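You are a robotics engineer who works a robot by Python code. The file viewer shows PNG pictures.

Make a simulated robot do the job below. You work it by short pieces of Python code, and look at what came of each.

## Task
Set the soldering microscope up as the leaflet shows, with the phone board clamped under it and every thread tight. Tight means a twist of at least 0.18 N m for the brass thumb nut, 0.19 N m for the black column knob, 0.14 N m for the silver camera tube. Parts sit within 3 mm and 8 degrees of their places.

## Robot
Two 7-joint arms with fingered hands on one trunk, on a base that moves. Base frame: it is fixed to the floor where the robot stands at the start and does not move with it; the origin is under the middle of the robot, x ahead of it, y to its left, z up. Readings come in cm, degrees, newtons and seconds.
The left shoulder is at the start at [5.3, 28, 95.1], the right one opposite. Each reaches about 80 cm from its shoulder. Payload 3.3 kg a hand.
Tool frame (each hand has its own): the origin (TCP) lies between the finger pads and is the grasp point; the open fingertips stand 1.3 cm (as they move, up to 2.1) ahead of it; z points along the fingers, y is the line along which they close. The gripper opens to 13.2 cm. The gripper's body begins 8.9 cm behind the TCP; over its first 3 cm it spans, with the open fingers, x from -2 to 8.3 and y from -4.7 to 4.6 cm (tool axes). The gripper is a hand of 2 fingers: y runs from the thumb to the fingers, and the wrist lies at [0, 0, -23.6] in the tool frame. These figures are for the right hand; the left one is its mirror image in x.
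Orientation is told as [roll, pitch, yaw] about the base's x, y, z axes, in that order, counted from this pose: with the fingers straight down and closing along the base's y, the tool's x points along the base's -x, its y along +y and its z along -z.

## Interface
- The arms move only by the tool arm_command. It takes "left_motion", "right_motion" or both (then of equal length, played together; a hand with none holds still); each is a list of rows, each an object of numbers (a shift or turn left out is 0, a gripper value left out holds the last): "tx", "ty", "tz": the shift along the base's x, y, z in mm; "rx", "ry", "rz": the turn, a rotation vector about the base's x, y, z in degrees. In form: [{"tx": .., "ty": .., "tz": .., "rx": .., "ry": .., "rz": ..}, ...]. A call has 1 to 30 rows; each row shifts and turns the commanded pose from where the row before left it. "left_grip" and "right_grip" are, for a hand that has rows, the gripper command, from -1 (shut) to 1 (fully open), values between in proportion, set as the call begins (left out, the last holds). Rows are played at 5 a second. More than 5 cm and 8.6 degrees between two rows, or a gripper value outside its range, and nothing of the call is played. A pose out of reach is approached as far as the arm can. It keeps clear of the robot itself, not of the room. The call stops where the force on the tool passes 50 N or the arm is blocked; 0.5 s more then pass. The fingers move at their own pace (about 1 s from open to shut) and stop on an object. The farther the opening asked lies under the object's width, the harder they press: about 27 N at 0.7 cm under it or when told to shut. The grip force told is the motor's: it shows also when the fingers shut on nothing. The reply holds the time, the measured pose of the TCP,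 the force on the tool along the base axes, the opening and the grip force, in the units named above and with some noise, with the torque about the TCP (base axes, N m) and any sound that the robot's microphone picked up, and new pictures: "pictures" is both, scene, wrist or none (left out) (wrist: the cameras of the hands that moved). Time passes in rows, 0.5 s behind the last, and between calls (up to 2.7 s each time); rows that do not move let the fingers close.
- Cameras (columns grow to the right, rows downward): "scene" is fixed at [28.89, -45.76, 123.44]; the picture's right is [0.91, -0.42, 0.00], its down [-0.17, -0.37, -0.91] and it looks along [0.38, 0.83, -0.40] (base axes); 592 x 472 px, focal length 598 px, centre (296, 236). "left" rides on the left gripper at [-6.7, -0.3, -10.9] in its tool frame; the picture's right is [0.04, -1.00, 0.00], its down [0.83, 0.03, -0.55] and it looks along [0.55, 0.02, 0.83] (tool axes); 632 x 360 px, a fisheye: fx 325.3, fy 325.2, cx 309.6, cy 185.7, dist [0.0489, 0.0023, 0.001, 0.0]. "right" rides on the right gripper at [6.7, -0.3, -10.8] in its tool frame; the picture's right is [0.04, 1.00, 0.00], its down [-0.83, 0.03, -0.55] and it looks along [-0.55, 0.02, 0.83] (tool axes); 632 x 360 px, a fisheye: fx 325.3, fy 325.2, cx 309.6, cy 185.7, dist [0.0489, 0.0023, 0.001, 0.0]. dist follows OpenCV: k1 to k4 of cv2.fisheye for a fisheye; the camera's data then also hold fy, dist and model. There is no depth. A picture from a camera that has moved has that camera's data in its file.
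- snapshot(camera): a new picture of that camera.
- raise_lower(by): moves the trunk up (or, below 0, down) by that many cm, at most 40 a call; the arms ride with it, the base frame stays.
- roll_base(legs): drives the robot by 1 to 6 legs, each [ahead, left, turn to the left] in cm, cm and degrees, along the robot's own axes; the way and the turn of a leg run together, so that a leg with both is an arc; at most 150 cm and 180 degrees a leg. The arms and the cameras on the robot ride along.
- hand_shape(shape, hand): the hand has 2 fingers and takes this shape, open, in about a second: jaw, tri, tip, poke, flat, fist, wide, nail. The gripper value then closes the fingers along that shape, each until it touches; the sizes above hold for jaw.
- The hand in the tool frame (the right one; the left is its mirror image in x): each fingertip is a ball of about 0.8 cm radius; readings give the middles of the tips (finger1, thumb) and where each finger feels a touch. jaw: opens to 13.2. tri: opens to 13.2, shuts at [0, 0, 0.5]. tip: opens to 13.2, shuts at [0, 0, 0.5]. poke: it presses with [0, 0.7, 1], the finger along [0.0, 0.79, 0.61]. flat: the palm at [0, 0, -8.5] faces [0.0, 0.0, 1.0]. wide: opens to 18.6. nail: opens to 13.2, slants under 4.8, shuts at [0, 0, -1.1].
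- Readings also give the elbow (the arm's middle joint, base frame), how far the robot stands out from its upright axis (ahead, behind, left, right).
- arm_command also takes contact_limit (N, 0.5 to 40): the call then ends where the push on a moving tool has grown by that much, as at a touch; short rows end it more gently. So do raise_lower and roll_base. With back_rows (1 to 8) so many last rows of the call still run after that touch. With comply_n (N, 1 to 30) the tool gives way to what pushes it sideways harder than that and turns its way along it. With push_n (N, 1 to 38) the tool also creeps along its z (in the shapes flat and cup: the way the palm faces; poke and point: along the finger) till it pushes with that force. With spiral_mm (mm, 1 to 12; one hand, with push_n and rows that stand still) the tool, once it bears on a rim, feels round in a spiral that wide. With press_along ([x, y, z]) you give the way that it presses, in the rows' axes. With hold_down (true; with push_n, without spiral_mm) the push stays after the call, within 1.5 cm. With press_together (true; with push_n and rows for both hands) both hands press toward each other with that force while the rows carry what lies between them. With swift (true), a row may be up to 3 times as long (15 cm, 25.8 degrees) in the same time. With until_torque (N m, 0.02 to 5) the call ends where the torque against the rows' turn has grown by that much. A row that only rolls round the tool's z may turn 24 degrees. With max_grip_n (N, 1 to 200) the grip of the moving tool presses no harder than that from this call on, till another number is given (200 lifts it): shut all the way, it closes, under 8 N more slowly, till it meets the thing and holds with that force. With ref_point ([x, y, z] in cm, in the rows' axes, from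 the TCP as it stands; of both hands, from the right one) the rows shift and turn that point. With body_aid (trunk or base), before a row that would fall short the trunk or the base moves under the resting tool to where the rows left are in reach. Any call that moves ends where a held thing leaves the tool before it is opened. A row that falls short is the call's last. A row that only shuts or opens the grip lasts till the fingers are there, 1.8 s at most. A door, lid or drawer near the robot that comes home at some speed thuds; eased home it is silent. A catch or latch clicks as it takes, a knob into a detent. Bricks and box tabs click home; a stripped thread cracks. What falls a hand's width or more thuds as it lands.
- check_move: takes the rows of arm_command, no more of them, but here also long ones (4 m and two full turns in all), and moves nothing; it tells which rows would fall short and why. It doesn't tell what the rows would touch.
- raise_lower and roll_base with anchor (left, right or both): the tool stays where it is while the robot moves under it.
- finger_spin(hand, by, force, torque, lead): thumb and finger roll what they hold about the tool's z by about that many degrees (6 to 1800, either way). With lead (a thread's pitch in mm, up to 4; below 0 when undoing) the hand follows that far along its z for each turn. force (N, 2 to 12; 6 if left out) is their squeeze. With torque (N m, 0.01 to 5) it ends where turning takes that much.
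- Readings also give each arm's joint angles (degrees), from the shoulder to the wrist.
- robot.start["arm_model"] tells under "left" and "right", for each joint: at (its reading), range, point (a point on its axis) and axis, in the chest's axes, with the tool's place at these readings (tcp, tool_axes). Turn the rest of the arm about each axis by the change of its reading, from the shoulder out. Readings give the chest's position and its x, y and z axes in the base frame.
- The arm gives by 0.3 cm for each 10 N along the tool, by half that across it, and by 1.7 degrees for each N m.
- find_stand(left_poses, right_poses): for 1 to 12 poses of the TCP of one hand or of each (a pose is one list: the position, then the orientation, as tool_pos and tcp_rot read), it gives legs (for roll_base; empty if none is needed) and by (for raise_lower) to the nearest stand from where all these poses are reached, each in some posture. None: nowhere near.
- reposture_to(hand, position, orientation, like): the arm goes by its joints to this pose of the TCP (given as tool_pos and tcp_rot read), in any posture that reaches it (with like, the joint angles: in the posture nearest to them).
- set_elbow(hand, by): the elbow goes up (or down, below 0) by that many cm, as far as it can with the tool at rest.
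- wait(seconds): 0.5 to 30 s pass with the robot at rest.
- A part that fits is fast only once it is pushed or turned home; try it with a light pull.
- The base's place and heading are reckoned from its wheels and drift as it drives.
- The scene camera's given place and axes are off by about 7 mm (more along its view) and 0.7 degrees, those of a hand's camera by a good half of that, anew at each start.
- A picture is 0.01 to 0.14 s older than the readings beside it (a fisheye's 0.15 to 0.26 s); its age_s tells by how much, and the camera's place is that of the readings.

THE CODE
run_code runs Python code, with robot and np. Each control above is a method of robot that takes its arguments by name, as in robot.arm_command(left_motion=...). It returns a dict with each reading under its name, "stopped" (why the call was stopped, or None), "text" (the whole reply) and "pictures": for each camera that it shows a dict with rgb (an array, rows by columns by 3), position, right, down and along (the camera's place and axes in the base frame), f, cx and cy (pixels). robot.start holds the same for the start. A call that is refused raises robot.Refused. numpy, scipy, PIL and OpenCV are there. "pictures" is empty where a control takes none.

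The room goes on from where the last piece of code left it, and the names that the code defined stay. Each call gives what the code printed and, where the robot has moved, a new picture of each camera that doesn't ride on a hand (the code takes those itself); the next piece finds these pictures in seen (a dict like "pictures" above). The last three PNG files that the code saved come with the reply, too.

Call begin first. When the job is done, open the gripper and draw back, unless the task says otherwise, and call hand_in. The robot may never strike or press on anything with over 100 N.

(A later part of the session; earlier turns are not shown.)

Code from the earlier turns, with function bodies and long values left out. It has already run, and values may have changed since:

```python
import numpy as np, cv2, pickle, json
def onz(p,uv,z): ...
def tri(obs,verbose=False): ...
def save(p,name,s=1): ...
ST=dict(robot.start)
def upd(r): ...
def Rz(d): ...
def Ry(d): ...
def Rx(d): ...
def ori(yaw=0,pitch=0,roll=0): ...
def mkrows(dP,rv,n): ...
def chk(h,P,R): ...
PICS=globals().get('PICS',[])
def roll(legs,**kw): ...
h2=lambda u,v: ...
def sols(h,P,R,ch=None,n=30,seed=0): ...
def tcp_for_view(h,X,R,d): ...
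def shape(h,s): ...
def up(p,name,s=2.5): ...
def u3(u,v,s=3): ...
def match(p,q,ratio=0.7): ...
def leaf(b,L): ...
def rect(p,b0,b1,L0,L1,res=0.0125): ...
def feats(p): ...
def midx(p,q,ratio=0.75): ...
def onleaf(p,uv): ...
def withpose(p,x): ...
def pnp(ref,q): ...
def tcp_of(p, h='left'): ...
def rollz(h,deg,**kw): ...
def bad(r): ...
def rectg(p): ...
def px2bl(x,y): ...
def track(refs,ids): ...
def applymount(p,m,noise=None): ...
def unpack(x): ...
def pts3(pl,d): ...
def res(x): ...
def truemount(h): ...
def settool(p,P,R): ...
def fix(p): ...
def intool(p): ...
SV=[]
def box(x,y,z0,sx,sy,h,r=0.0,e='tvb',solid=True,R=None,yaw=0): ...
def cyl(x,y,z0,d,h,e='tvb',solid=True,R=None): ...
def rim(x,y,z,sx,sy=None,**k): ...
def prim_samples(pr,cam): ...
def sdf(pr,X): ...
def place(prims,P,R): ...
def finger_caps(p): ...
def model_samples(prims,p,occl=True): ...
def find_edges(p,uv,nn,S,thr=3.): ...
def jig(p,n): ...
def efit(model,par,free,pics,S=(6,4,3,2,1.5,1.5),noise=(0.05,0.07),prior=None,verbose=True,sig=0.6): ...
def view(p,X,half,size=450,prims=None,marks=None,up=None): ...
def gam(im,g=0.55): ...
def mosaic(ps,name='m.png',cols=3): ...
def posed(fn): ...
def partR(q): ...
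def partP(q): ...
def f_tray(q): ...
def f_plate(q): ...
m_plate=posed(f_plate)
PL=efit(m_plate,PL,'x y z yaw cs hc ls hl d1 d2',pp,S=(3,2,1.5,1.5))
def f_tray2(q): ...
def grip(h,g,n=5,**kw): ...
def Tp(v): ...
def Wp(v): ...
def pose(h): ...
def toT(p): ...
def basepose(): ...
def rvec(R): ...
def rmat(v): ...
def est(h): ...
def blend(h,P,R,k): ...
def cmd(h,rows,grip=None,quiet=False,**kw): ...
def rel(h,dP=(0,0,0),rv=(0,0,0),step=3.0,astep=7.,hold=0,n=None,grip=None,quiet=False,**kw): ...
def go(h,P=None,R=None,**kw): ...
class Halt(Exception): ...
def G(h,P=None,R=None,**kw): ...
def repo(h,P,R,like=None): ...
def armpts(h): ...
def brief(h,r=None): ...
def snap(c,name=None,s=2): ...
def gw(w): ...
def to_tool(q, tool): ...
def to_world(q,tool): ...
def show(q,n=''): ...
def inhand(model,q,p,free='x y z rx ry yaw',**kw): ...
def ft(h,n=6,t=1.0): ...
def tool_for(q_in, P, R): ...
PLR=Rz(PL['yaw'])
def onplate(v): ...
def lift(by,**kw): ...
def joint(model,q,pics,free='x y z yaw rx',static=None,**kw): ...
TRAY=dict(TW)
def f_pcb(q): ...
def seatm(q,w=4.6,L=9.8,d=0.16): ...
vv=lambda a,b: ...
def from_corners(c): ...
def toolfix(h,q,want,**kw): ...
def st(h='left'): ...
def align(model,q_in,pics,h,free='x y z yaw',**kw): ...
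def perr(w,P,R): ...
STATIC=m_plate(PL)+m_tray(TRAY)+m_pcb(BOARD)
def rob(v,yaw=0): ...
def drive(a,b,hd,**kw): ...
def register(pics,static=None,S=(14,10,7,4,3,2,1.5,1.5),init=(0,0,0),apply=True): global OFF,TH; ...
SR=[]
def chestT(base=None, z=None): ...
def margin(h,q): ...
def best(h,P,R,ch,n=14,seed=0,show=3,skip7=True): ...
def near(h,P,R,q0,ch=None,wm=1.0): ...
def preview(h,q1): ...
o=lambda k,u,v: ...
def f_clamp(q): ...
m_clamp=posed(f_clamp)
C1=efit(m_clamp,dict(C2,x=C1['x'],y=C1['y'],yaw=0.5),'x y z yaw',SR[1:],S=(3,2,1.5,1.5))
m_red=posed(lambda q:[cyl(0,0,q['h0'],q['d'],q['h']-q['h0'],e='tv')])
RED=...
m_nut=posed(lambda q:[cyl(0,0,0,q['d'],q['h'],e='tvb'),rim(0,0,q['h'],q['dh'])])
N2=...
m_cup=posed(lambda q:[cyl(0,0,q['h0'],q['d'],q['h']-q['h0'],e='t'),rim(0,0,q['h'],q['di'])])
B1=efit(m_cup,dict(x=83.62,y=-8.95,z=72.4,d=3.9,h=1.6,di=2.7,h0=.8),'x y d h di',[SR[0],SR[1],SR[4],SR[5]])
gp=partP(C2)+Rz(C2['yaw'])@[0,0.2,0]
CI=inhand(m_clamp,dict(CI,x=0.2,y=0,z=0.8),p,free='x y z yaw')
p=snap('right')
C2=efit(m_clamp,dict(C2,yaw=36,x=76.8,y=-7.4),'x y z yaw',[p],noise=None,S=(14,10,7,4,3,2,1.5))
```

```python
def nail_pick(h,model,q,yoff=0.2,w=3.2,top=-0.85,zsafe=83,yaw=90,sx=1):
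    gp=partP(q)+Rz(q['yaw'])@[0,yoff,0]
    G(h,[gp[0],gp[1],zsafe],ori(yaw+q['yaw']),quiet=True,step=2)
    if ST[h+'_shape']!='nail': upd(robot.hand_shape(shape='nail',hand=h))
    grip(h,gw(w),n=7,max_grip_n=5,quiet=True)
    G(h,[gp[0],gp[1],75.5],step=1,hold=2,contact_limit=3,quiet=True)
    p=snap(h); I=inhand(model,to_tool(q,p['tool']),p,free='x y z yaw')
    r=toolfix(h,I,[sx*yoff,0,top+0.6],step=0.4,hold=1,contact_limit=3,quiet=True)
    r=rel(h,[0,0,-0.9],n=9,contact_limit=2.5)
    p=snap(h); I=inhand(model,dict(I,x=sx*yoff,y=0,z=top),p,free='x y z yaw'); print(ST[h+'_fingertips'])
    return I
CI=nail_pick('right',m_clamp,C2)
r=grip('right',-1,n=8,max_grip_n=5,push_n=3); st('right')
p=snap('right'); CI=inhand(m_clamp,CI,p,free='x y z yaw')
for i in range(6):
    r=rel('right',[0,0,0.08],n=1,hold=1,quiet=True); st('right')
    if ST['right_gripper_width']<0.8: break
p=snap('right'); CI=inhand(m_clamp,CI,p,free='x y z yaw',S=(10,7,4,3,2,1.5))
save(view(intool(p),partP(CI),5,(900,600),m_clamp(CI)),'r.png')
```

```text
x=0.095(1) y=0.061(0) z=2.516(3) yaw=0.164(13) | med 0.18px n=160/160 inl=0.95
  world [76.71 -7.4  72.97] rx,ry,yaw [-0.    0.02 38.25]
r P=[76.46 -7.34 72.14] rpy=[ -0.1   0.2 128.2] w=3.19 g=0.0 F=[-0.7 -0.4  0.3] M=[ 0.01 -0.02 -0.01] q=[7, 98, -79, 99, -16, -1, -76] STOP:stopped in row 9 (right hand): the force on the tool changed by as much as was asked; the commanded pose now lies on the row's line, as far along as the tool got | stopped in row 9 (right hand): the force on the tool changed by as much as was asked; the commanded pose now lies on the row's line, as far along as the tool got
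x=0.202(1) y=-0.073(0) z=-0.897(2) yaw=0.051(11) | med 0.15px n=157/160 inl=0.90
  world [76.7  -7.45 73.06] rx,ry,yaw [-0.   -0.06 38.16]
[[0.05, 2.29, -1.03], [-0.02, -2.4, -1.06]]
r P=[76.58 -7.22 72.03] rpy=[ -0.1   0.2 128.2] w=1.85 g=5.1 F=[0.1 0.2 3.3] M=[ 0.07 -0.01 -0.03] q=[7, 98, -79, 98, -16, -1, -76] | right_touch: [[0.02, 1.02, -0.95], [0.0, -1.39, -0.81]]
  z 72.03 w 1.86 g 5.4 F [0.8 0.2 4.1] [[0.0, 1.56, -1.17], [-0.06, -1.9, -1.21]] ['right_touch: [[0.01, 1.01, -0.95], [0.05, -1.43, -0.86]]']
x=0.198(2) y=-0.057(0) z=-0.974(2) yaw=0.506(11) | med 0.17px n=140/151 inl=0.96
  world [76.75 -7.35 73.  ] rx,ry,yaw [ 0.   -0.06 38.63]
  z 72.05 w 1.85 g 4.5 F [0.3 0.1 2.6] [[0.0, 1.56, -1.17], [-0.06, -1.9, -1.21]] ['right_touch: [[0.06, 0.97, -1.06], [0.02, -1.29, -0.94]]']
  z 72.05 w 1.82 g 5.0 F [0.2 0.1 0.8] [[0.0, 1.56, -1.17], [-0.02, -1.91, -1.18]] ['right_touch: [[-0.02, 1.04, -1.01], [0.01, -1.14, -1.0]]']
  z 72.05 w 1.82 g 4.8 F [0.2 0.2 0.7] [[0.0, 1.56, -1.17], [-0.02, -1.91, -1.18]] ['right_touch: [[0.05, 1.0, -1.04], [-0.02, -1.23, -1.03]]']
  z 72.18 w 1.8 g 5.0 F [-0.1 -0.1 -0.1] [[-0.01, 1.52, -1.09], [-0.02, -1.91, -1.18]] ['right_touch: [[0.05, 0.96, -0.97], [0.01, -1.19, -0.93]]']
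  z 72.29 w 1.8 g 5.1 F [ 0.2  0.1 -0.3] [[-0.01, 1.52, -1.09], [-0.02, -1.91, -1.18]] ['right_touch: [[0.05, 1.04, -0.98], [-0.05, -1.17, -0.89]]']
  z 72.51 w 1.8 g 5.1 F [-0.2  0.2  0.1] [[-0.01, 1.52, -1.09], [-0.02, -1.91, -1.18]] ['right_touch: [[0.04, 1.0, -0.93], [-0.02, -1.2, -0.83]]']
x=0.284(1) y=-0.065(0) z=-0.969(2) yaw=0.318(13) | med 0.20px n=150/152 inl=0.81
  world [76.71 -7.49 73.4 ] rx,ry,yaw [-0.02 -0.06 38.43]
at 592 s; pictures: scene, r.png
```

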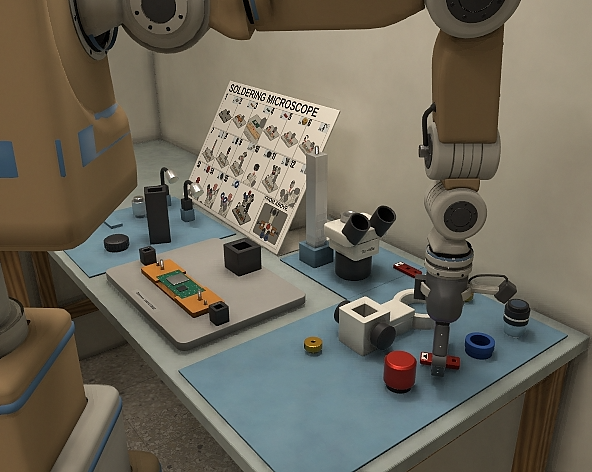

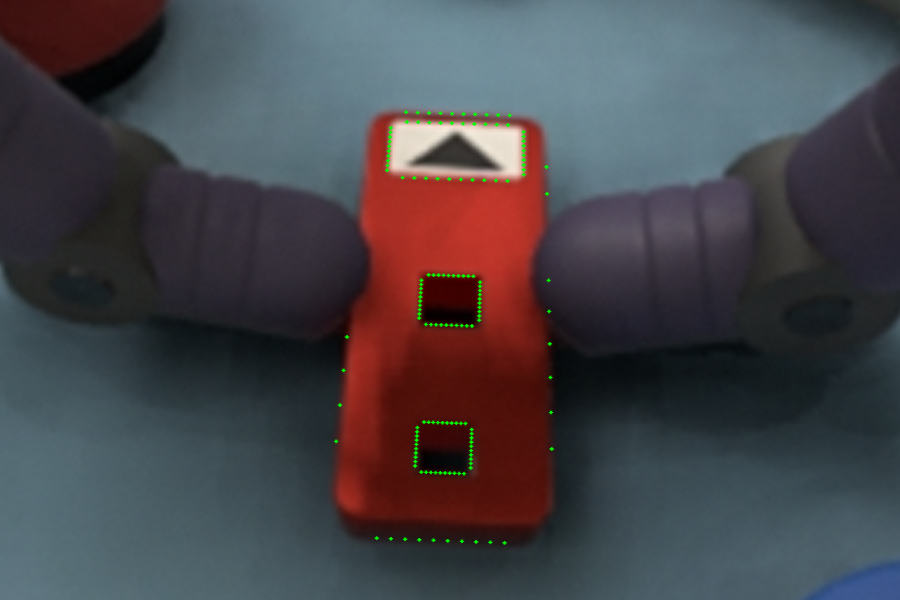

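```python
r=rel('right',[0,0,2],step=0.5,hold=1,quiet=True)
lift(8)
p=snap('right'); CI=inhand(m_clamp,CI,p,free='x y z yaw rx')
def pathrows(h,wps,step=2.0,astep=6.):
    P0,R_=est(h); rows=[]
    for P,R in wps:
        P=np.array(P,float); dP=P-P0; rv=rvec(R@R_.T); n=max(1,int(np.ceil(max(np.linalg.norm(dP)/step,np.linalg.norm(rv)/astep)))); rows+=mkrows(dP,rv,n); P0,R_=P,R
    return rows
def chkpath(h,wps):
    print(robot.check_move(**{h+'_motion':pathrows(h,wps,4.5,15)[:30]})['text'])
def path(h,wps,step=2.0,astep=6.,hold=0,grip=None,**kw):
    rows=pathrows(h,wps,step,astep)+[{'tx':0.0}]*hold
    while rows:
        r=cmd(h,rows[:30],grip,quiet=True,**kw); rows=rows[30:]
        if bad(r): brief(h,r); raise Halt('path stopped')
    brief(h,r); return r
wps=[([75,6,82],ori(110)),([70,20,82],ori(95)),([62,26,81],ori(90)),([57.1,25.6,78],ori(90))]
chkpath('right',wps+[([57.1,25.6,74.5],ori(90))])
```

```text
l P=[ 25.9   63.52 106.99] rpy=[  -0.1   -0.2 -129.9] w=6.6 g=0.1 F=[-0.1 -0.5 -0.2] M=[-0.01  0.02  0.  ] q=[115, 38, -99, 128, -84, 19, 88] | right_touch: [[-0.05, 0.96, -1.02], [0.05, -1.24, -0.94]]
r P=[76.47 -7.25 82.37] rpy=[  0.    0.2 128.2] w=1.8 g=5.5 F=[ 0.1  0.2 -0.1] M=[ 0.02 -0.03 -0.05] q=[-4, 102, -70, 102, -14, 0, -74]
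chest [ 25.21  24.24 128.68] [-56.9, 19.2]
x=0.312(2) y=-0.068(0) z=-0.975(4) yaw=0.353(13) rx=0.751(41) | med 0.26px n=144/151 inl=0.81
  world [76.75 -7.47 83.34] rx,ry,yaw [ 0.53  0.46 38.45]
every row is in reach
right fingertips at the last pose, as now bent (base frame): [[48.4, 37.5, 75.6], [51.8, 38.2, 75.6]]
at 595 s; pictures: scene
```

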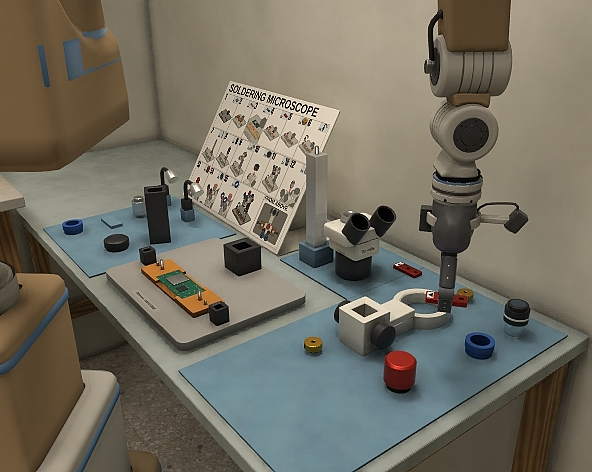

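```python
CI['rx']=0
STUD={'R':onplate([0,-6.8,0]),'L':onplate([0,6.8,0])}; ZTRAY=TRAY['z']
Pt,Rt=tool_for(CI,np.r_[STUD['R'][:2],77.7],PLR)
path('right',wps[:3]+[(Pt+[0,0,2],Rt)])
G('right',Pt,Rt,step=0.5,hold=2)
p=snap('right'); CI=inhand(m_clamp,CI,p,free='x y z yaw')
CW=align(m_clamp,CI,[p],'right'); print('err',partP(CW)-STUD['R'],CW['yaw']-PL['yaw'])
save(view(CW['_pics'][0],partP(CW),8,(900,900),STATIC+m_clamp(CW)),'r.png')
```

```text
r P=[57.   25.81 78.73] rpy=[ 0.2  0.3 90. ] w=1.43 g=4.3 F=[ 0.  -0.4 -0.2] M=[ 0.    0.   -0.03] q=[59, 37, -104, 116, -70, -37, 36] | right_touch: [[-0.12, 0.89, -0.42], [-0.11, -1.22, -0.29]]
r P=[57.08 25.89 76.82] rpy=[-0.1  0.  90. ] w=1.44 g=4.9 F=[-0.   0.6  0.6] M=[-0.   -0.02 -0.02] q=[56, 37, -104, 112, -66, -38, 31] | right_touch: [[0.14, 0.96, -0.36], [0.0, -1.33, -0.24]]
x=0.148(2) y=-0.144(0) z=-0.345(3) yaw=-0.144(13) | med 0.22px n=142/144 inl=0.88
  world [57.25 25.72 77.11] rx,ry,yaw [ 0.1  -0.02 -0.26]
x=57.267(1) y=25.748(2) z=77.227(3) yaw=-0.354(13) | med 0.26px n=414/452 inl=0.81
err [0.13 0.21 3.44] -0.5889488919283575
at 602 s; pictures: scene, r.png
```

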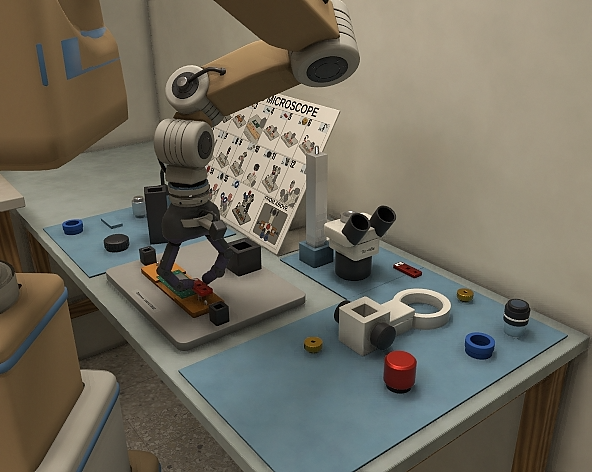

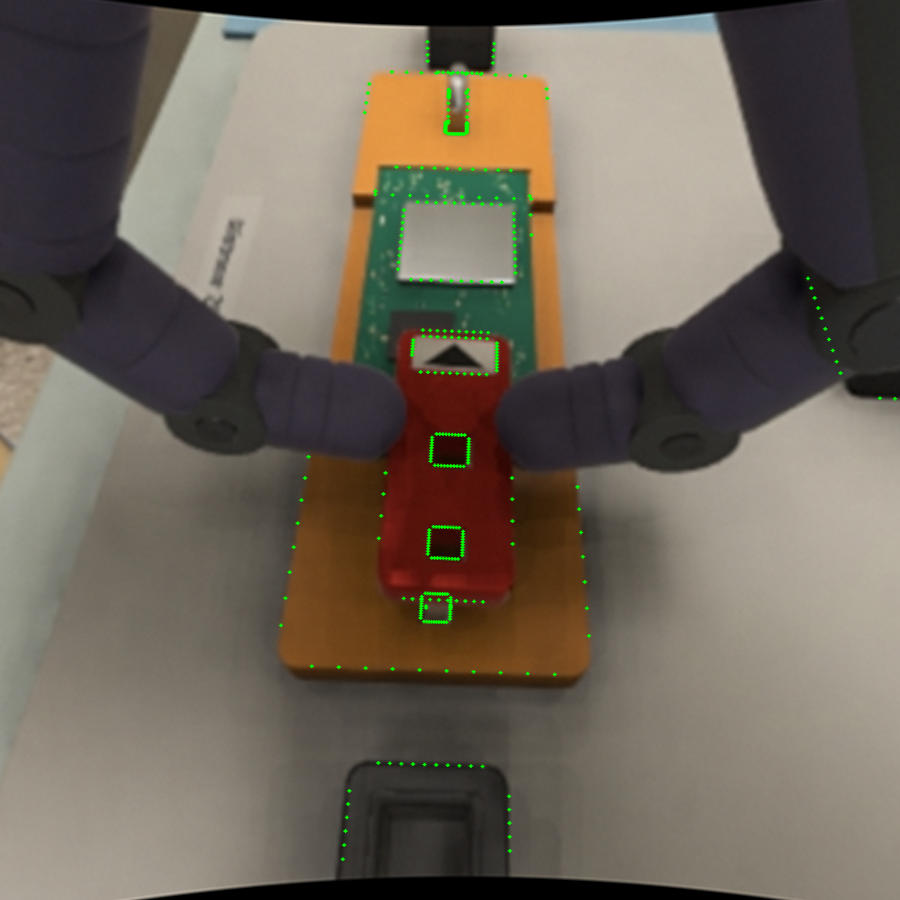

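```python
r=rel('right',[-0.13,-0.2,0],rv=[0,0,0.6],n=2,hold=1)
r=rel('right',[0,0,-0.7],n=5,contact_limit=2.0)
p=snap('right'); CI=inhand(m_clamp,CI,p,free='x y z yaw rx')
CW=align(m_clamp,CI,[p],'right',free='x y z yaw rx'); print('err',partP(CW)-STUD['R'],CW['yaw']-PL['yaw'])
save(gam(view(CW['_pics'][0],partP(CW),6,(800,800),m_clamp(CW)),.7),'r.png')
```

```text
r P=[57.02 25.8  76.8 ] rpy=[ 0.   0.1 90.5] w=1.42 g=5.6 F=[ 1.  -0.3  0.1] M=[ 0.06 -0.    0.04] q=[56, 37, -104, 112, -66, -39, 31] | right_touch: [[0.08, 0.92, -0.35], [0.15, -1.3, -0.31]]
r P=[56.83 25.61 76.27] rpy=[ 0.   0.1 90.5] w=1.42 g=5.0 F=[ 0.7  0.4 -0.2] M=[ 0.02 -0.01 -0.01] q=[55, 37, -104, 111, -65, -39, 29] | right_touch: [[0.1, 0.88, -0.37], [0.12, -1.27, -0.3]]
x=0.111(4) y=-0.063(1) z=-0.295(7) yaw=0.518(16) rx=-0.430(59) | med 0.30px n=135/147 inl=0.80
  world [57.01 25.55 76.44] rx,ry,yaw [-0.37  0.03  0.93]
x=57.066(1) y=25.533(5) z=76.533(8) yaw=0.883(16) rx=-0.410(59) | med 0.25px n=374/419 inl=0.84
err [-0.07 -0.    2.74] 0.6479128559980133
at 604 s; pictures: scene, r.png
```

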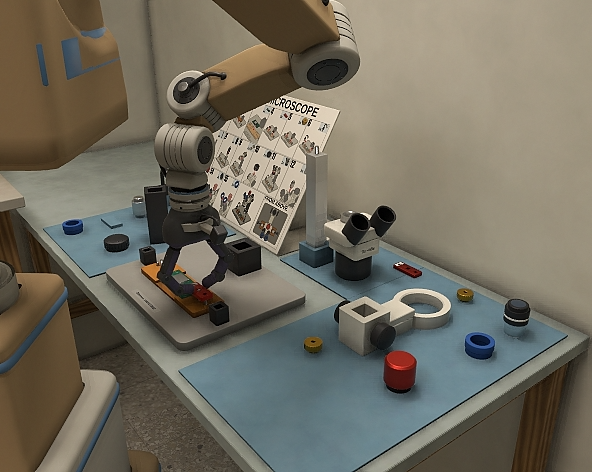

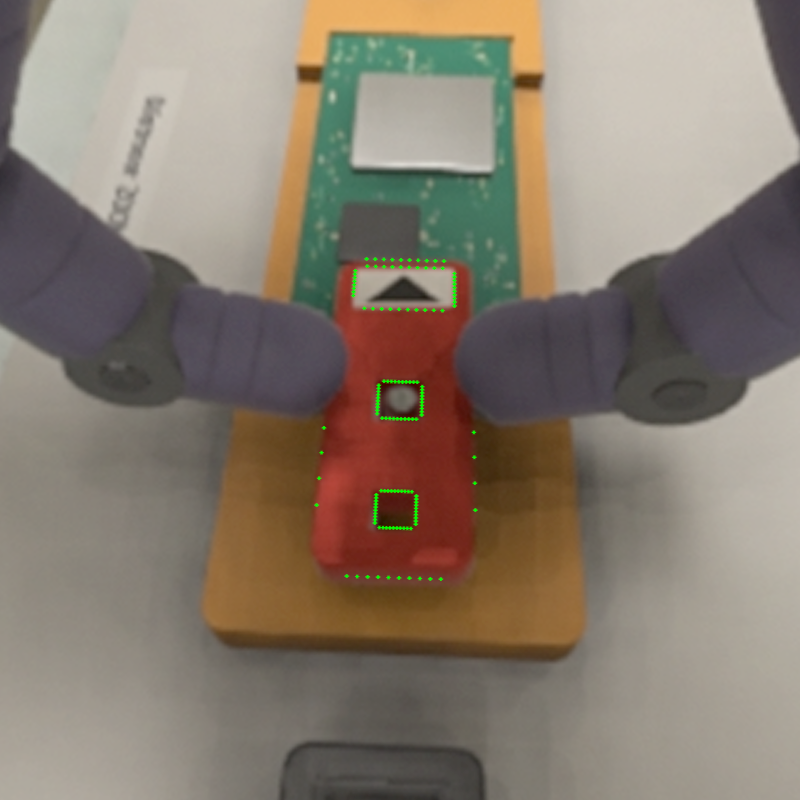

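```python
r=rel('right',[0.05,0,-1.25],rv=[0,0,-0.5],n=10,contact_limit=2.0)
p=snap('right'); CI=inhand(m_clamp,CI,p,free='x y z yaw rx')
CW=align(m_clamp,CI,[p],'right',free='x y z yaw rx'); print('err',partP(CW)-STUD['R'],CW['yaw']-PL['yaw'])
if CW['z']<75.6:
    r=grip('right',gw(3.0),n=4); r=rel('right',[0,0,3.5],step=1,hold=2)
    p=snap('right'); CW=joint(m_clamp,dict(CW,rx=0,z=75.41),[p],free='x y z yaw rx',noise=(0.08,0.1)); print('err',partP(CW)-STUD['R'],CW['yaw']-PL['yaw'])
save(gam(view(CW['_pics'][0],partP(CW),6,(800,800)),.7),'r.png')
```

```text
r P=[56.77 25.64 74.96] rpy=[ 0.1  0.1 89.9] w=1.45 g=4.8 F=[ 1.3 -0.2  0.6] M=[-0.01 -0.01  0.  ] q=[54, 36, -104, 109, -62, -39, 27] STOP:stopped in row 10 (right hand): the force on the tool changed by as much as was asked; the commanded pose now lies on the row's line, as far along as the tool got | right_touch: [[0.12, 0.89, -0.4], [0.07, -1.34, -0.36]] / stopped in row 10 (right hand): the force on the tool changed by as much as was asked; the commanded pose now lies on the row's line, as far along as the tool got
x=0.022(4) y=-0.098(0) z=-0.269(7) yaw=0.569(15) rx=-0.957(57) | med 0.20px n=114/148 inl=0.82
  world [56.91 25.63 75.23] rx,ry,yaw [-0.9   0.15  0.39]
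x=57.093(1) y=25.633(4) z=75.412(7) yaw=0.429(15) rx=-0.871(58) | med 0.24px n=321/371 inl=0.84
err [-0.04  0.1   1.62] 0.19430235692859113
r P=[56.76 25.64 74.95] rpy=[ 0.1  0.1 89.9] w=2.97 g=0.1 F=[0.1 0.1 0.1] M=[ 0.02 -0.   -0.03] q=[54, 36, -104, 109, -62, -39, 26]
r P=[56.92 25.68 78.69] rpy=[ 0.1  0.1 89.9] w=2.97 g=0.0 F=[ 0.4 -0.4  0.2] M=[-0.03  0.02 -0.03] q=[58, 37, -103, 117, -71, -38, 36]
x=57.079(1) y=25.656(4) z=75.385(9) yaw=0.440(16) rx=-2.864(72) | med 0.19px n=434/485 inl=0.87
err [-0.06  0.12  1.6 ] 0.20478487698161466
at 610 s; pictures: scene, r.png
```

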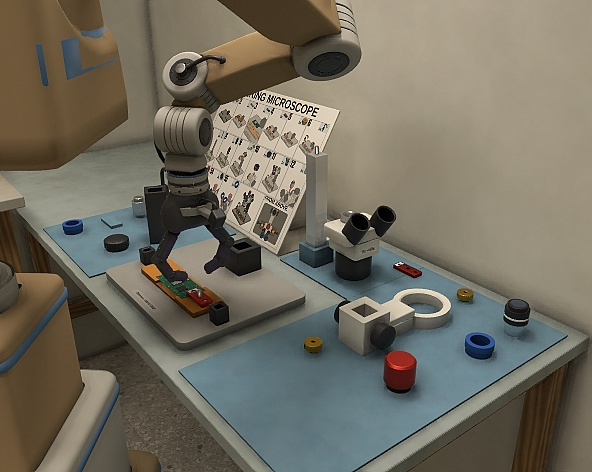

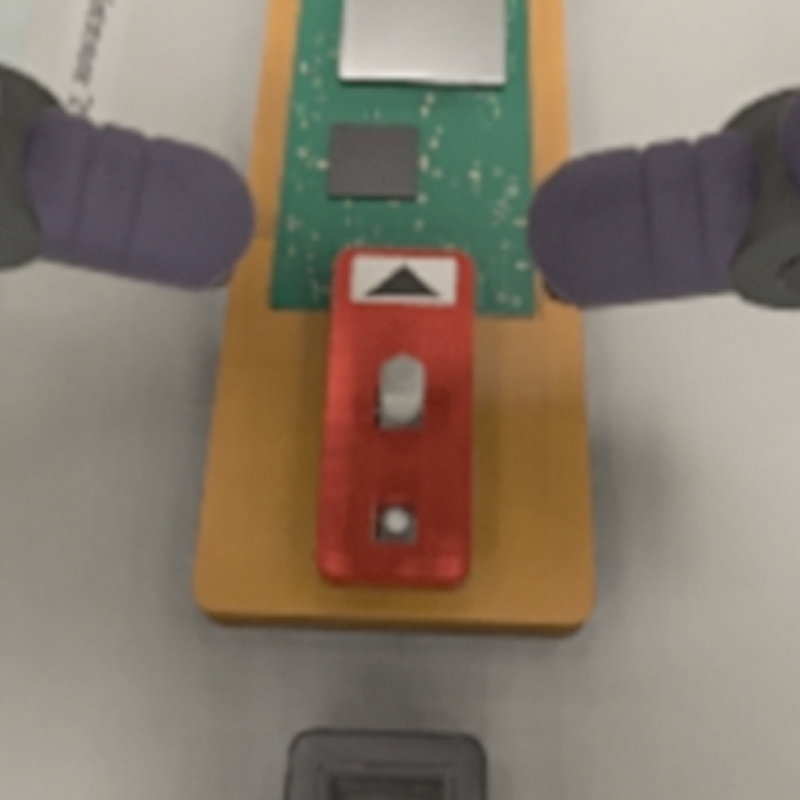

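```python
CLR=dict(CW,rx=0,z=75.41,y=STUD['R'][1]+0.05); CLR.pop('_pics')
path('right',[([60,25,83],ori(90)),([70,19,86],ori(80)),([77,4,90],ori(70)),([82,2,94],ori(70))],step=3)
shape('right','jaw'); grip('right',gw(0.4),max_grip_n=200,quiet=True)
lift(-9)
HP=[]
for P,R in [([91,8,84],ori(90)),([92.5,9,80],Rx(20)@ori(90)),([86,6,86],Rx(25)@ori(90))]:
    G('right',P,R,hold=3,step=2); HP.append(snap('right'))
mosaic([gam(p['rgb'][::-1,::-1],.8) for p in HP])
```

```text
r P=[81.89  1.89 93.97] rpy=[-0.2  0.1 70. ] w=2.97 g=0.1 F=[ 0.3  1.2 -0.1] M=[-0.04  0.01  0.03] q=[73, 100, -86, 106, -76, -1, -14]
r P=[81.91  1.89 94.  ] rpy=[-0.2  0.1 70. ] w=12.58 g=0.1 F=[-0.5  0.4 -1.2] M=[0.02 0.03 0.02] q=[73, 101, -86, 106, -76, -1, -14]
[[-0.09, 7.24, 0.64], [-0.04, -7.27, 0.49]]
l P=[25.92 63.62 98.04] rpy=[  -0.2    0.  -129.8] w=6.6 g=0.0 F=[-0.4  0.1 -0.4] M=[-0.   -0.01 -0.02] q=[116, 39, -98, 129, -84, 19, 89]
r P=[82.1   2.12 85.05] rpy=[-0.2  0.  70. ] w=0.4 g=0.0 F=[-0.4  0.7  0.3] M=[-0.03  0.01  0.02] q=[37, 104, -60, 108, -64, 3, -11]
chest [ 25.33  24.52 119.65] [-48.0, 28.1]
r P=[90.94  7.81 83.94] rpy=[ 0.1  0.2 89.9] w=0.4 g=0.0 F=[ 0.  -0.1  0.1] M=[ 0.    0.   -0.01] q=[62, 78, -65, 71, -85, -4, -48]
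r P=[92.5   9.04 79.89] rpy=[ -0.  -20.1  90.1] w=0.4 g=0.1 F=[ 0.4  0.4 -0.5] M=[-0.04  0.01  0.03] q=[46, 83, -67, 64, -57, 22, -56]
r P=[86.01  6.15 86.03] rpy=[  0.3 -25.   89.7] w=0.4 g=0.0 F=[-0.2 -0.1  0.7] M=[ 0.04  0.02 -0.04] q=[42, 106, -75, 94, -37, 27, -40]
at 628 s; pictures: scene, m.png
```

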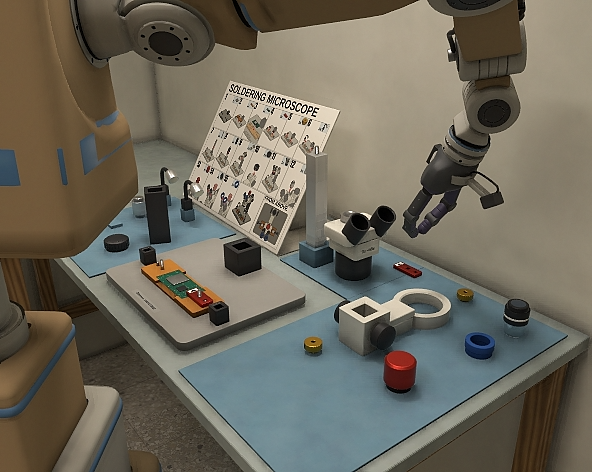

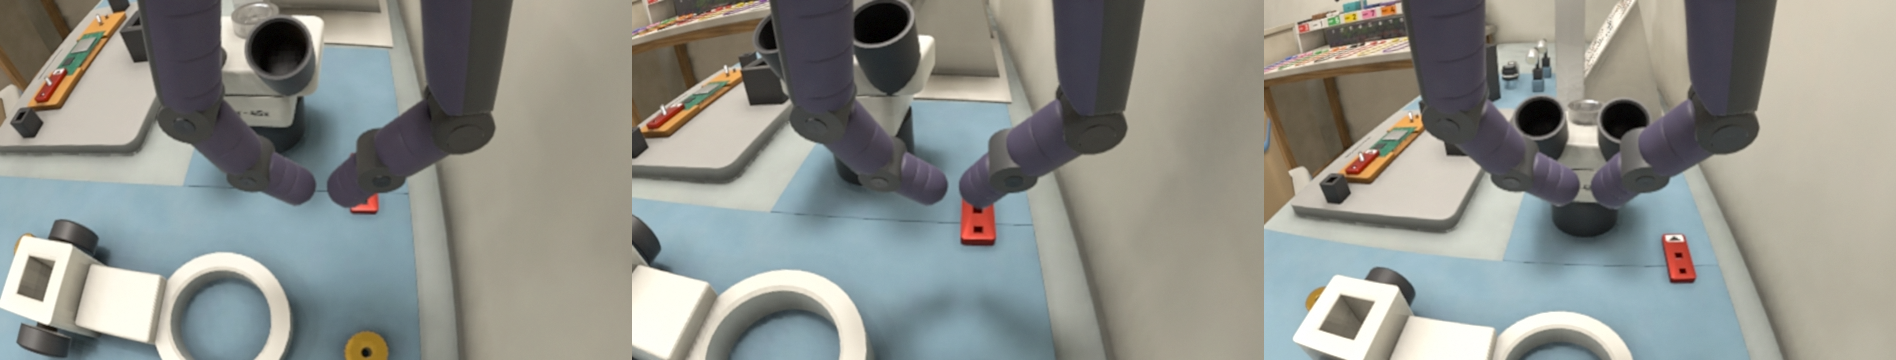

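```python
HV=[SR[0],SR[2],SR[3],SR[4],SR[5],HP[1],PICS[5],PICS[7]]
VV=[view(p,[85.6,19.5,79.5],8.5,470,up=[0,0,1]) for p in HV]
mosaic([gam(v,.75) for v in VV],cols=4)
```

```text
at 628 s; pictures: m.png
```

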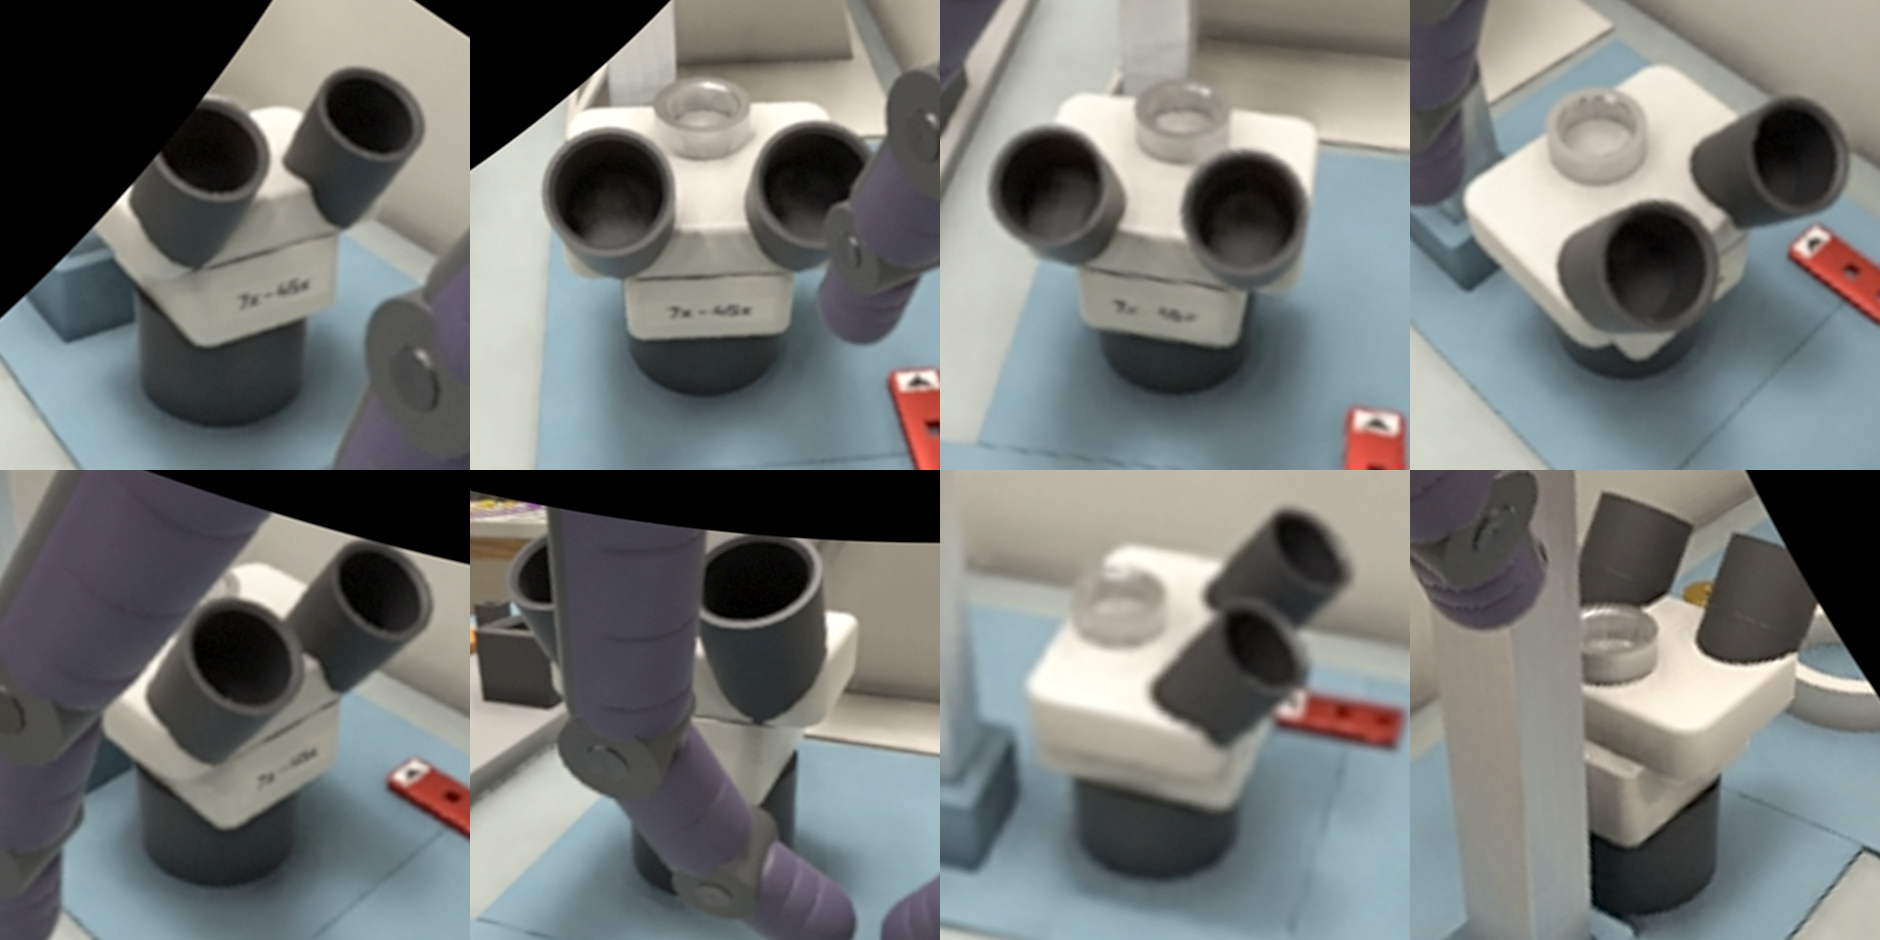

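```python
v_=lambda k,u,v:(VV[k],(u-470*(k%4),v-470*(k//4)))
for n,ob in dict(lowFR=[v_(0,200,347),v_(1,630,338),v_(2,1087,330),v_(4,222,828)],lowFL=[v_(0,333,312),v_(1,790,332),v_(2,1240,345),v_(4,337,765)],upFR=[v_(0,185,282),v_(4,210,775)],upBL=[v_(1,826,105),v_(2,1312,120),v_(3,1665,66)],upBR=[v_(1,575,108),v_(2,1062,96),v_(3,1467,196),v_(6,1028,685)],tN=[v_(1,608,187),v_(2,1047,185),v_(3,1657,268),v_(4,243,658),v_(6,1263,648)],tF=[v_(0,372,115),v_(2,1245,216),v_(3,1800,152),v_(4,383,592),v_(5,760,581)],port=[v_(1,703,104),v_(2,1181,104),v_(3,1596,124),v_(6,1119,595)]).items(): print(n,end=' '); tri(ob,True)
def tubeR(q): return Ry(-q['tilt'])
def f_head(q):
    o=[cyl(0,0,0,q['d0'],q['h0'],e='vb'),box(q['x1'],0,q['h0'],q['l1'],q['w1'],q['h1']-q['h0'],0.5,e='vb'),box(q['x2'],0,q['h1'],q['l2'],q['w2'],q['h2']-q['h1'],0.7,e='fv'),cyl(q['xp'],0,q['h2'],q['dp'],q['hp']-q['h2'],e='tv')]
    Rt=tubeR(q)
    for s in(1,-1):
        m=np.array([q['xm'],s*q['ym'],q['zm']]); c=m-Rt[:,2]*3.2
        o+=[cyl(*c,q['dt'],3.2,e='fv',R=Rt),rim(*m,q['dti'],R=Rt)]
    return o
m_head=posed(f_head)
HD=dict(x=85.6,y=20.3,z=72.4,yaw=86,d0=5.4,h0=4.4,x1=0,l1=7,w1=5.5,h1=7.8,x2=0,l2=6.5,w2=8.2,h2=10,xp=1.3,dp=3,hp=11.2,xm=-4.4,ym=2.9,zm=12.1,tilt=35,dt=3.4,dti=2.8,rx=0,ry=0)
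mosaic([gam(view(p,[85.6,19.5,79.5],8.5,470,m_head(HD),up=[0,0,1]),.75) for p in HV[:4]],cols=4)
```

```text
lowFR [82.72 16.96 76.98] [[1.4, 3.0], [1.0, 1.3], [-1.0, -6.8], [2.0, 1.6]]
lowFL [88.42 16.96 76.68] [[2.6, -0.9], [-2.3, 1.3], [0.9, 2.4], [-3.2, -2.1]]
upFR [82.13 16.93 79.85] [[-0.4, 0.3], [0.3, -0.4]]
upBL [90.19 22.91 82.51] [[-6.8, -0.2], [3.6, 2.6], [2.1, -2.9]]
upBR [81.07 23.04 82.82] [[-4.5, 0.8], [5.5, -5.9], [1.1, -2.5], [4.4, 7.1]]
tN [82.46 15.7  84.99] [[-4.4, 3.6], [1.5, -2.4], [4.6, -1.4], [2.8, -7.9], [-2.7, 7.3]]
tF [88.41 15.63 84.72] [[0.3, 1.8], [5.7, -3.4], [-0.2, 4.6], [-0.3, -3.3], [-4.1, 0.9]]
port [85.6  21.54 83.83] [[-4.2, -2.3], [2.4, -0.0], [4.5, -1.0], [-1.0, 2.9]]
at 628 s; pictures: m.png
```

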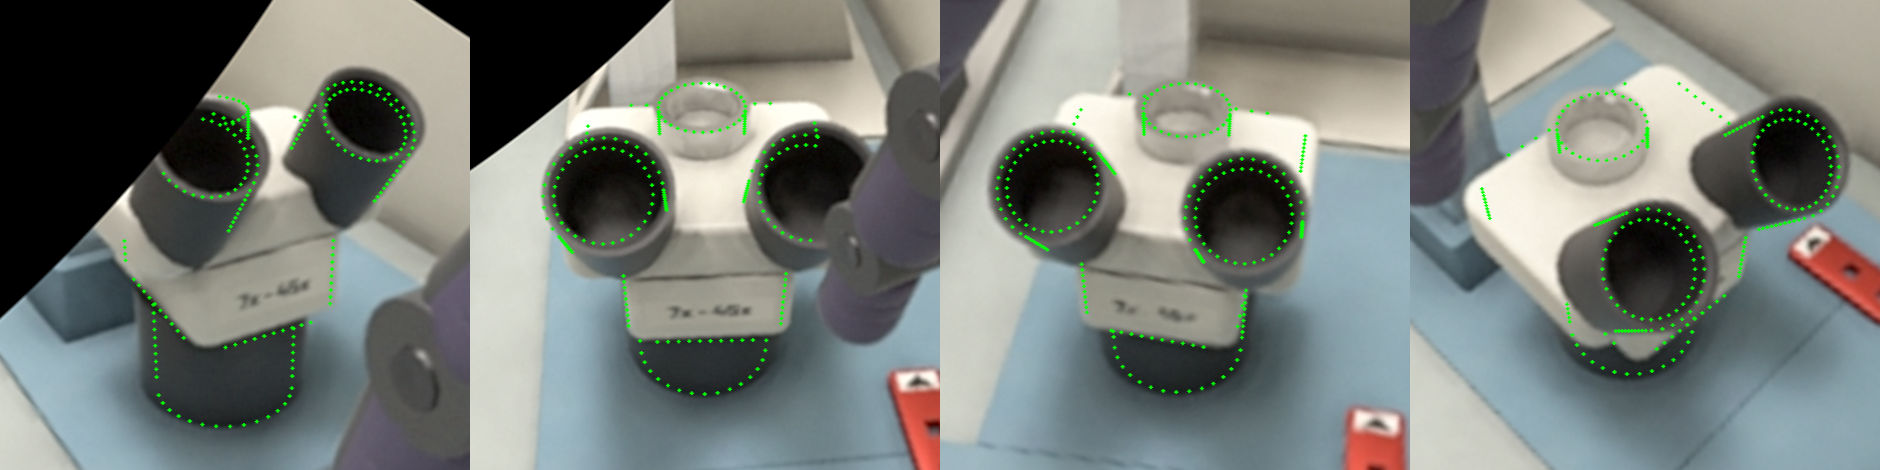

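```python
HD.update(x=85.55,y=20.5,yaw=89,d0=6.1,h0=4.4,l1=7.4,w1=6.0,x2=-0.3,l2=6.6,w2=9.0,h1=7.6,h2=10.1,xp=1.1,dp=3.2,hp=11.3,xm=-4.8,ym=3.0,zm=12.4,dt=3.7,dti=3.1)
HV2=[SR[0],SR[1],SR[2],SR[3],SR[4],SR[5],HP[0],HP[1],HP[2],PICS[5],PICS[7]]
fr='x y yaw d0 h0 x1 l1 w1 x2 l2 w2 h2 xp dp hp xm ym zm tilt dt dti'
HD=efit(m_head,HD,fr,HV2,S=(6,4,3,2,1.5,1.5),prior={k:0.3 for k in fr.split() if k not in('yaw','tilt')})
mosaic([gam(view(HD['_pics'][i],[85.6,19.5,79.5],8.5,470,m_head(HD),up=[0,0,1]),.75) for i in(0,2,3,4,5,7,9,10)],cols=4)
```

```text
x=85.627(2) y=20.577(3) yaw=87.853(6) d0=6.388(2) h0=4.689(3) x1=0.216(3) l1=8.210(5) w1=5.767(2) x2=-0.415(3) l2=6.754(5) w2=9.400(2) h2=9.909(3) xp=1.159(2) dp=3.362(1) hp=11.156(2) xm=-4.922(2) ym=2.891(0) zm=12.525(2) tilt=33.573(24) dt=3.620(1) dti=3.586(1) | med 0.28px n=1631/1805 inl=0.81
at 628 s; pictures: m.png
```

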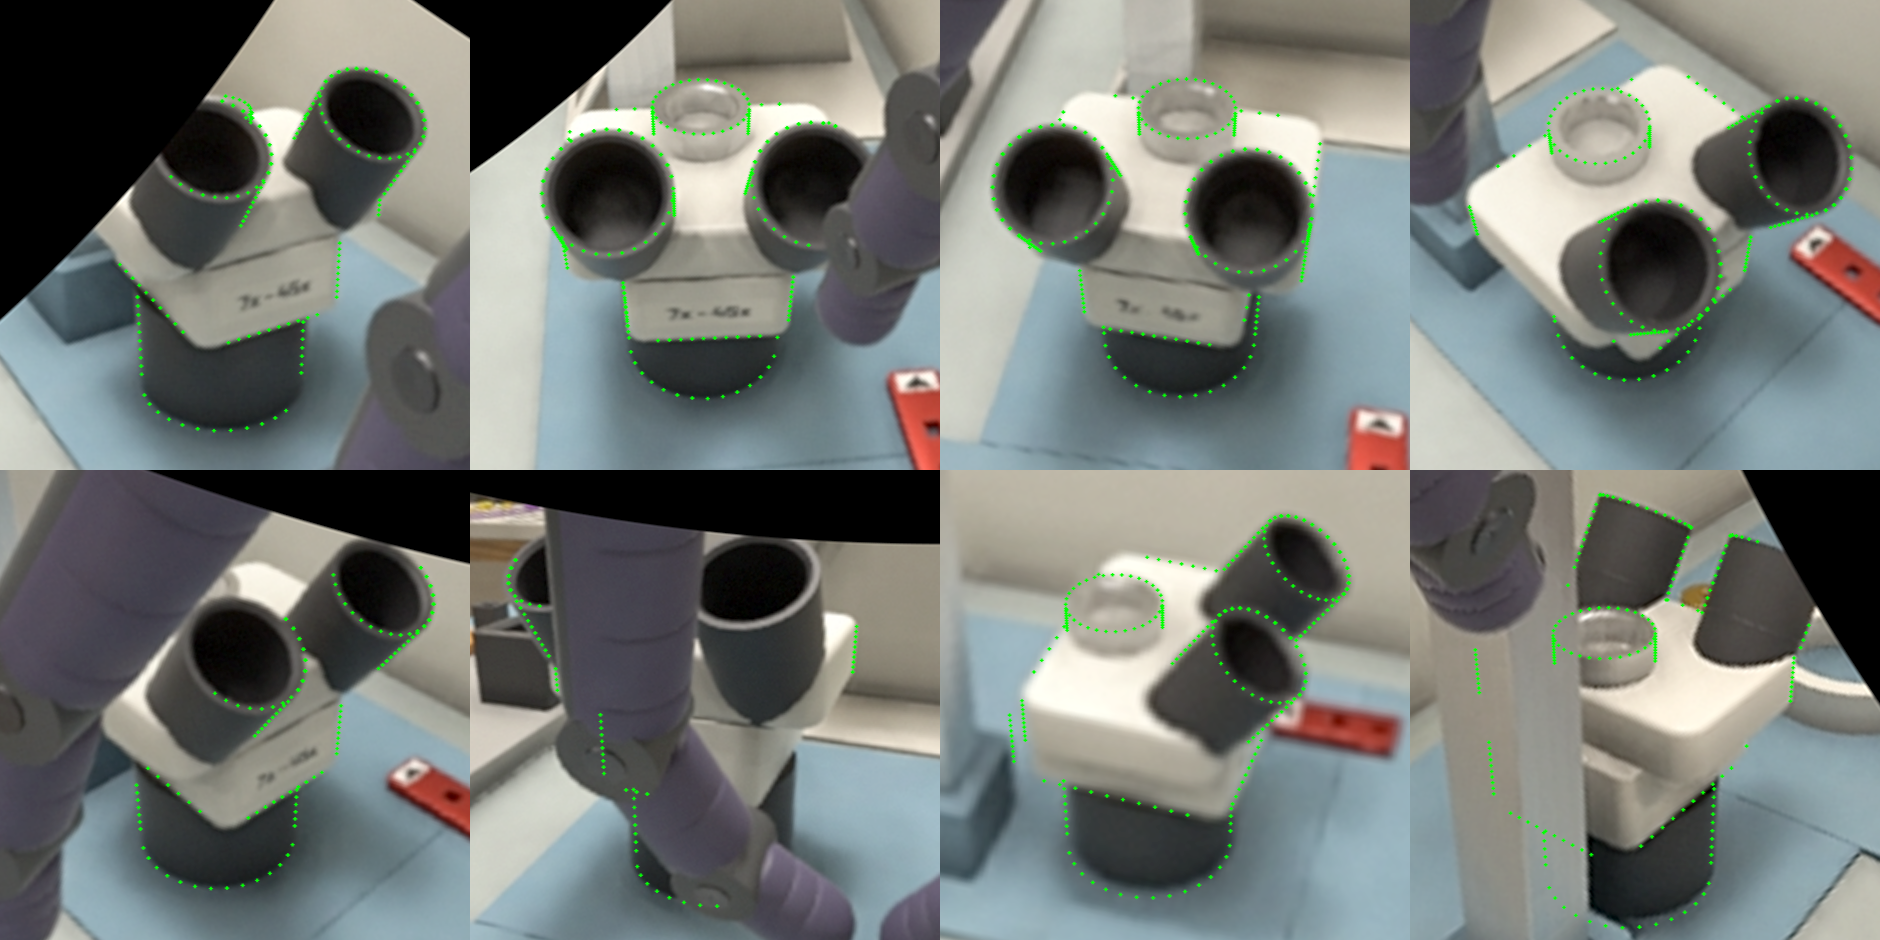

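```python
lib7=r'''
def hand_spheres(h,shape,w):
    ty=w/2+0.82; S=[]
    if shape=='nail' and w<6:
        tip=(ty,-1.1); dip=(ty+2.2,-1.85); pip=(5.9+0.5*(ty-2.1),-5.0-0.3*(ty-2.1))
    else:
        tip=(ty,0.5); dip=(ty+np.interp(ty,[1,2.2,4.1,7.4],[1.7,1.5,1.3,0.3]),np.interp(ty,[1,7.4],[-1.0,-1.8])); pip=(np.interp(ty,[0.8,2.2,4.1,7.4],[4.3,5.05,5.9,6.6]),np.interp(ty,[0.8,4.1,7.4],[-4.1,-5.0,-5.3]))
    pts=np.array([tip,dip,pip,(2.85,-9.1)]); rs=[0.85,1.0,1.15,1.15]
    for sg in(1,-1):
        for k in range(3):
            for u in np.linspace(0,1,5 if k else 4):
                y,z=pts[k]+(pts[k+1]-pts[k])*u; S.append((0,sg*y,z,rs[k]+(rs[k+1]-rs[k])*u))
    for z in(-11,-13):
        for y in(-2.4,0,2.4): S.append((0,y,z,2.4))
    for z in(-16,-19,-23.6): S.append((0,0,z,4.2))
    sx=1 if h=='right' else -1
    for x,z,r in((4,-12.5,1.5),(6,-12.5,1.5),(7.6,-12.2,2.3),(8.5,-13.8,2.3),(6,-17,1.5)): S.append((sx*x,-0.3,z,r))
    return np.array(S)
OBST={}
def clear(h,P,R,shape='jaw',w=13.2,skip=(),n=3,verbose=True):
    S=hand_spheres(h,shape,w); X=np.asarray(P,float)+S[:,:3]@R.T; out=[]
    for k,prs in OBST.items():
        if k in skip: continue
        d=np.full(len(X),99.)
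        for pr in prs:
            if not pr['solid']: continue
            x=(X-pr['c'])@pr['R']; q=np.abs(x[:,:2])-[pr['hx'],pr['hy']]
            a=np.linalg.norm(np.maximum(q,0),axis=-1)+np.minimum(q.max(-1),0)-pr['r']; b=np.abs(x[:,2]-pr['h']/2)-abs(pr['h'])/2
            d=np.minimum(d,np.hypot(np.maximum(a,0),np.maximum(b,0))+np.minimum(np.maximum(a,b),0)-S[:,3])
        i=d.argmin(); out.append((round(float(d[i]),1),k,S[i,:3].round(0).astype(int).tolist()))
    out.sort()
    if verbose: print('clear',np.round(P,1),out[:n])
    return out[0][0]
'''
open('lib7.py','w').write(lib7); exec(lib7)
HEAD=dict(HD); HEAD.pop('_pics'); HEAD['dti']=3.1
OBST.update(head=m_head(HEAD),wall=[box(110.4,30,0,20,300,200)],column=[box(83.3,28.2,72.4,2.6,2.6,23.2),box(83.3,28.2,72.4,4.6,4.6,3.6)],
 carrier=[box(72.1,3.3,72.4,5,5,5.4),box(72.1,3.3,73.3,3.6,9,3.6),box(77.5,3.3,72.4,7,4,3.2),cyl(84.7,3.25,72.4,8.4,1.6)],red=[cyl(68.6,-7.5,72.4,4.3,5)],nut1=[cyl(93.86,1.94,72.4,2.6,1.4)],nut2=[cyl(64.9,6.15,72.4,2.6,1.4)],
 cup1=[cyl(83.65,-8.9,72.4,4.15,1.8)],eye1=[cyl(92.1,-9.06,72.4,3.4,4.9)],plate=m_plate(PL),leaflet=[box(80.0,56.4,72.4,0.6,42.5,30.5,R=Ry(30)@np.eye(3))],
 spacer=[box(64.7,55.9,72.4,4.2,4.2,11.1,yaw=20)],knob=[cyl(55.84,57.6,72.4,4.6,2)],cup2=[cyl(51.65,71.2,72.4,4.15,1.8)],tube=[cyl(66.54,70.15,72.4,2.9,4.4)],eye2=[cyl(67.9,63.74,72.4,3.4,4.6)],
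 lampL=[box(73.7,73.06,72.4,2.3,2.3,5),box(73.7,70,77,2.3,8,5.5)],lampR=[box(74.1,61.8,72.4,2.3,2.3,5),box(74.1,58.7,77,2.3,8,5.5)])
for lean in(20,30,40):
    R=Rx(lean)@ori(90); P=np.array([93.9,18.6,73.6])-0.5*R[:,2]; print(lean,end=' '); clear('right',P,R,'jaw',0.3)
clear('right',[92.6,9.8,72.1],ori(90),'nail',3.2); clear('right',[93.9,9.8,72.1],ori(90),'nail',3.2); clear('right',[93.9,9.8,72.1],ori(60),'nail',3.2)
```

```text
20 clear [93.9 18.4 74.1] [(-0.9, 'head', [0, 2, -11]), (1.0, 'wall', [0, -4, -4]), (7.6, 'nut1', [8, 0, -12])]
30 clear [93.9 18.4 74. ] [(0.2, 'head', [0, 4, -4]), (1.0, 'wall', [0, -4, -4]), (5.1, 'nut1', [8, 0, -12])]
40 clear [93.9 18.3 74. ] [(0.6, 'head', [0, 4, -4]), (1.0, 'wall', [0, -4, -4]), (2.5, 'nut1', [8, 0, -12])]
clear [92.6  9.8 72.1] [(0.6, 'wall', [0, -6, -5]), (2.0, 'carrier', [0, 5, -3]), (2.2, 'head', [0, 2, -11])]
clear [93.9  9.8 72.1] [(-0.7, 'wall', [0, -6, -5]), (2.6, 'carrier', [0, 5, -3]), (2.7, 'head', [0, 2, -11])]
clear [93.9  9.8 72.1] [(0.1, 'wall', [0, -6, -5]), (1.8, 'head', [0, 2, -13]), (4.6, 'nut1', [0, -5, -2])]
at 628 s; pictures: none, as the robot has not moved
```

```python
R=Rx(38)@ori(90); P=np.array([94.05,18.7,73.55])-0.5*R[:,2]
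way=[P+[0,-7,4],P+[0,-3.0,2.0],P+[0,0,1.3],P]
for w_ in way: clear('right',w_,R,'jaw',0.3)
chkpath('right',[(w_,R) for w_ in way]+[(P+[-1,-5,0],R)])
path('right',[(way[0],R),(way[1],R)],step=1.5,hold=2)
p=snap('right'); t=efit(m_clamp,C1,'x y z yaw',[p],noise=None)
G('right',way[2],R,step=0.5,hold=2,contact_limit=3)
r=rel('right',[0,0,-1.5],n=12,contact_limit=2)
p=snap('right'); up(p,'r.png',1.5)
```

```text
clear [94.  11.4 77.9] [(0.8, 'wall', [0, -4, -4]), (4.8, 'head', [0, 4, -4]), (5.2, 'eye1', [8, 0, -14])]
clear [94.  15.4 75.9] [(0.8, 'wall', [0, -4, -4]), (2.5, 'head', [0, 4, -3]), (4.8, 'nut1', [8, 0, -12])]
clear [94.  18.4 75.2] [(0.5, 'head', [0, 4, -4]), (0.8, 'wall', [0, -4, -4]), (4.3, 'nut1', [8, 0, -12])]
clear [94.  18.4 73.9] [(0.5, 'head', [0, 4, -4]), (0.8, 'wall', [0, -4, -4]), (3.1, 'nut1', [8, 0, -12])]
every row is in reach
right fingertips at the last pose, as now bent (base frame): [[86.6, 34.1, 73.6], [88.6, 34.6, 73.6]]
r P=[94.04 15.37 75.88] rpy=[ -0.  -37.9  90.1] w=0.4 g=0.1 F=[-0.1 -0.3  0.1] M=[-0.02 -0.01 -0.01] q=[44, 72, -79, 46, -31, 44, -51]
x=93.923(0) y=14.906(4) z=73.043(2) yaw=0.159(12) | med 0.21px n=150/160 inl=0.91
r P=[94.04 18.37 75.28] rpy=[  0.1 -37.9  90.1] w=0.4 g=0.0 F=[0.2 0.5 0.1] M=[0.03 0.01 0.01] q=[47, 68, -79, 47, -32, 41, -50]
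r P=[94.02 18.41 73.81] rpy=[  0.1 -37.9  90.3] w=0.39 g=0.1 F=[0.4 0.5 0. ] M=[-0.02  0.01  0.  ] q=[46, 66, -80, 42, -31, 43, -50]
at 636 s; pictures: scene, r.png
```

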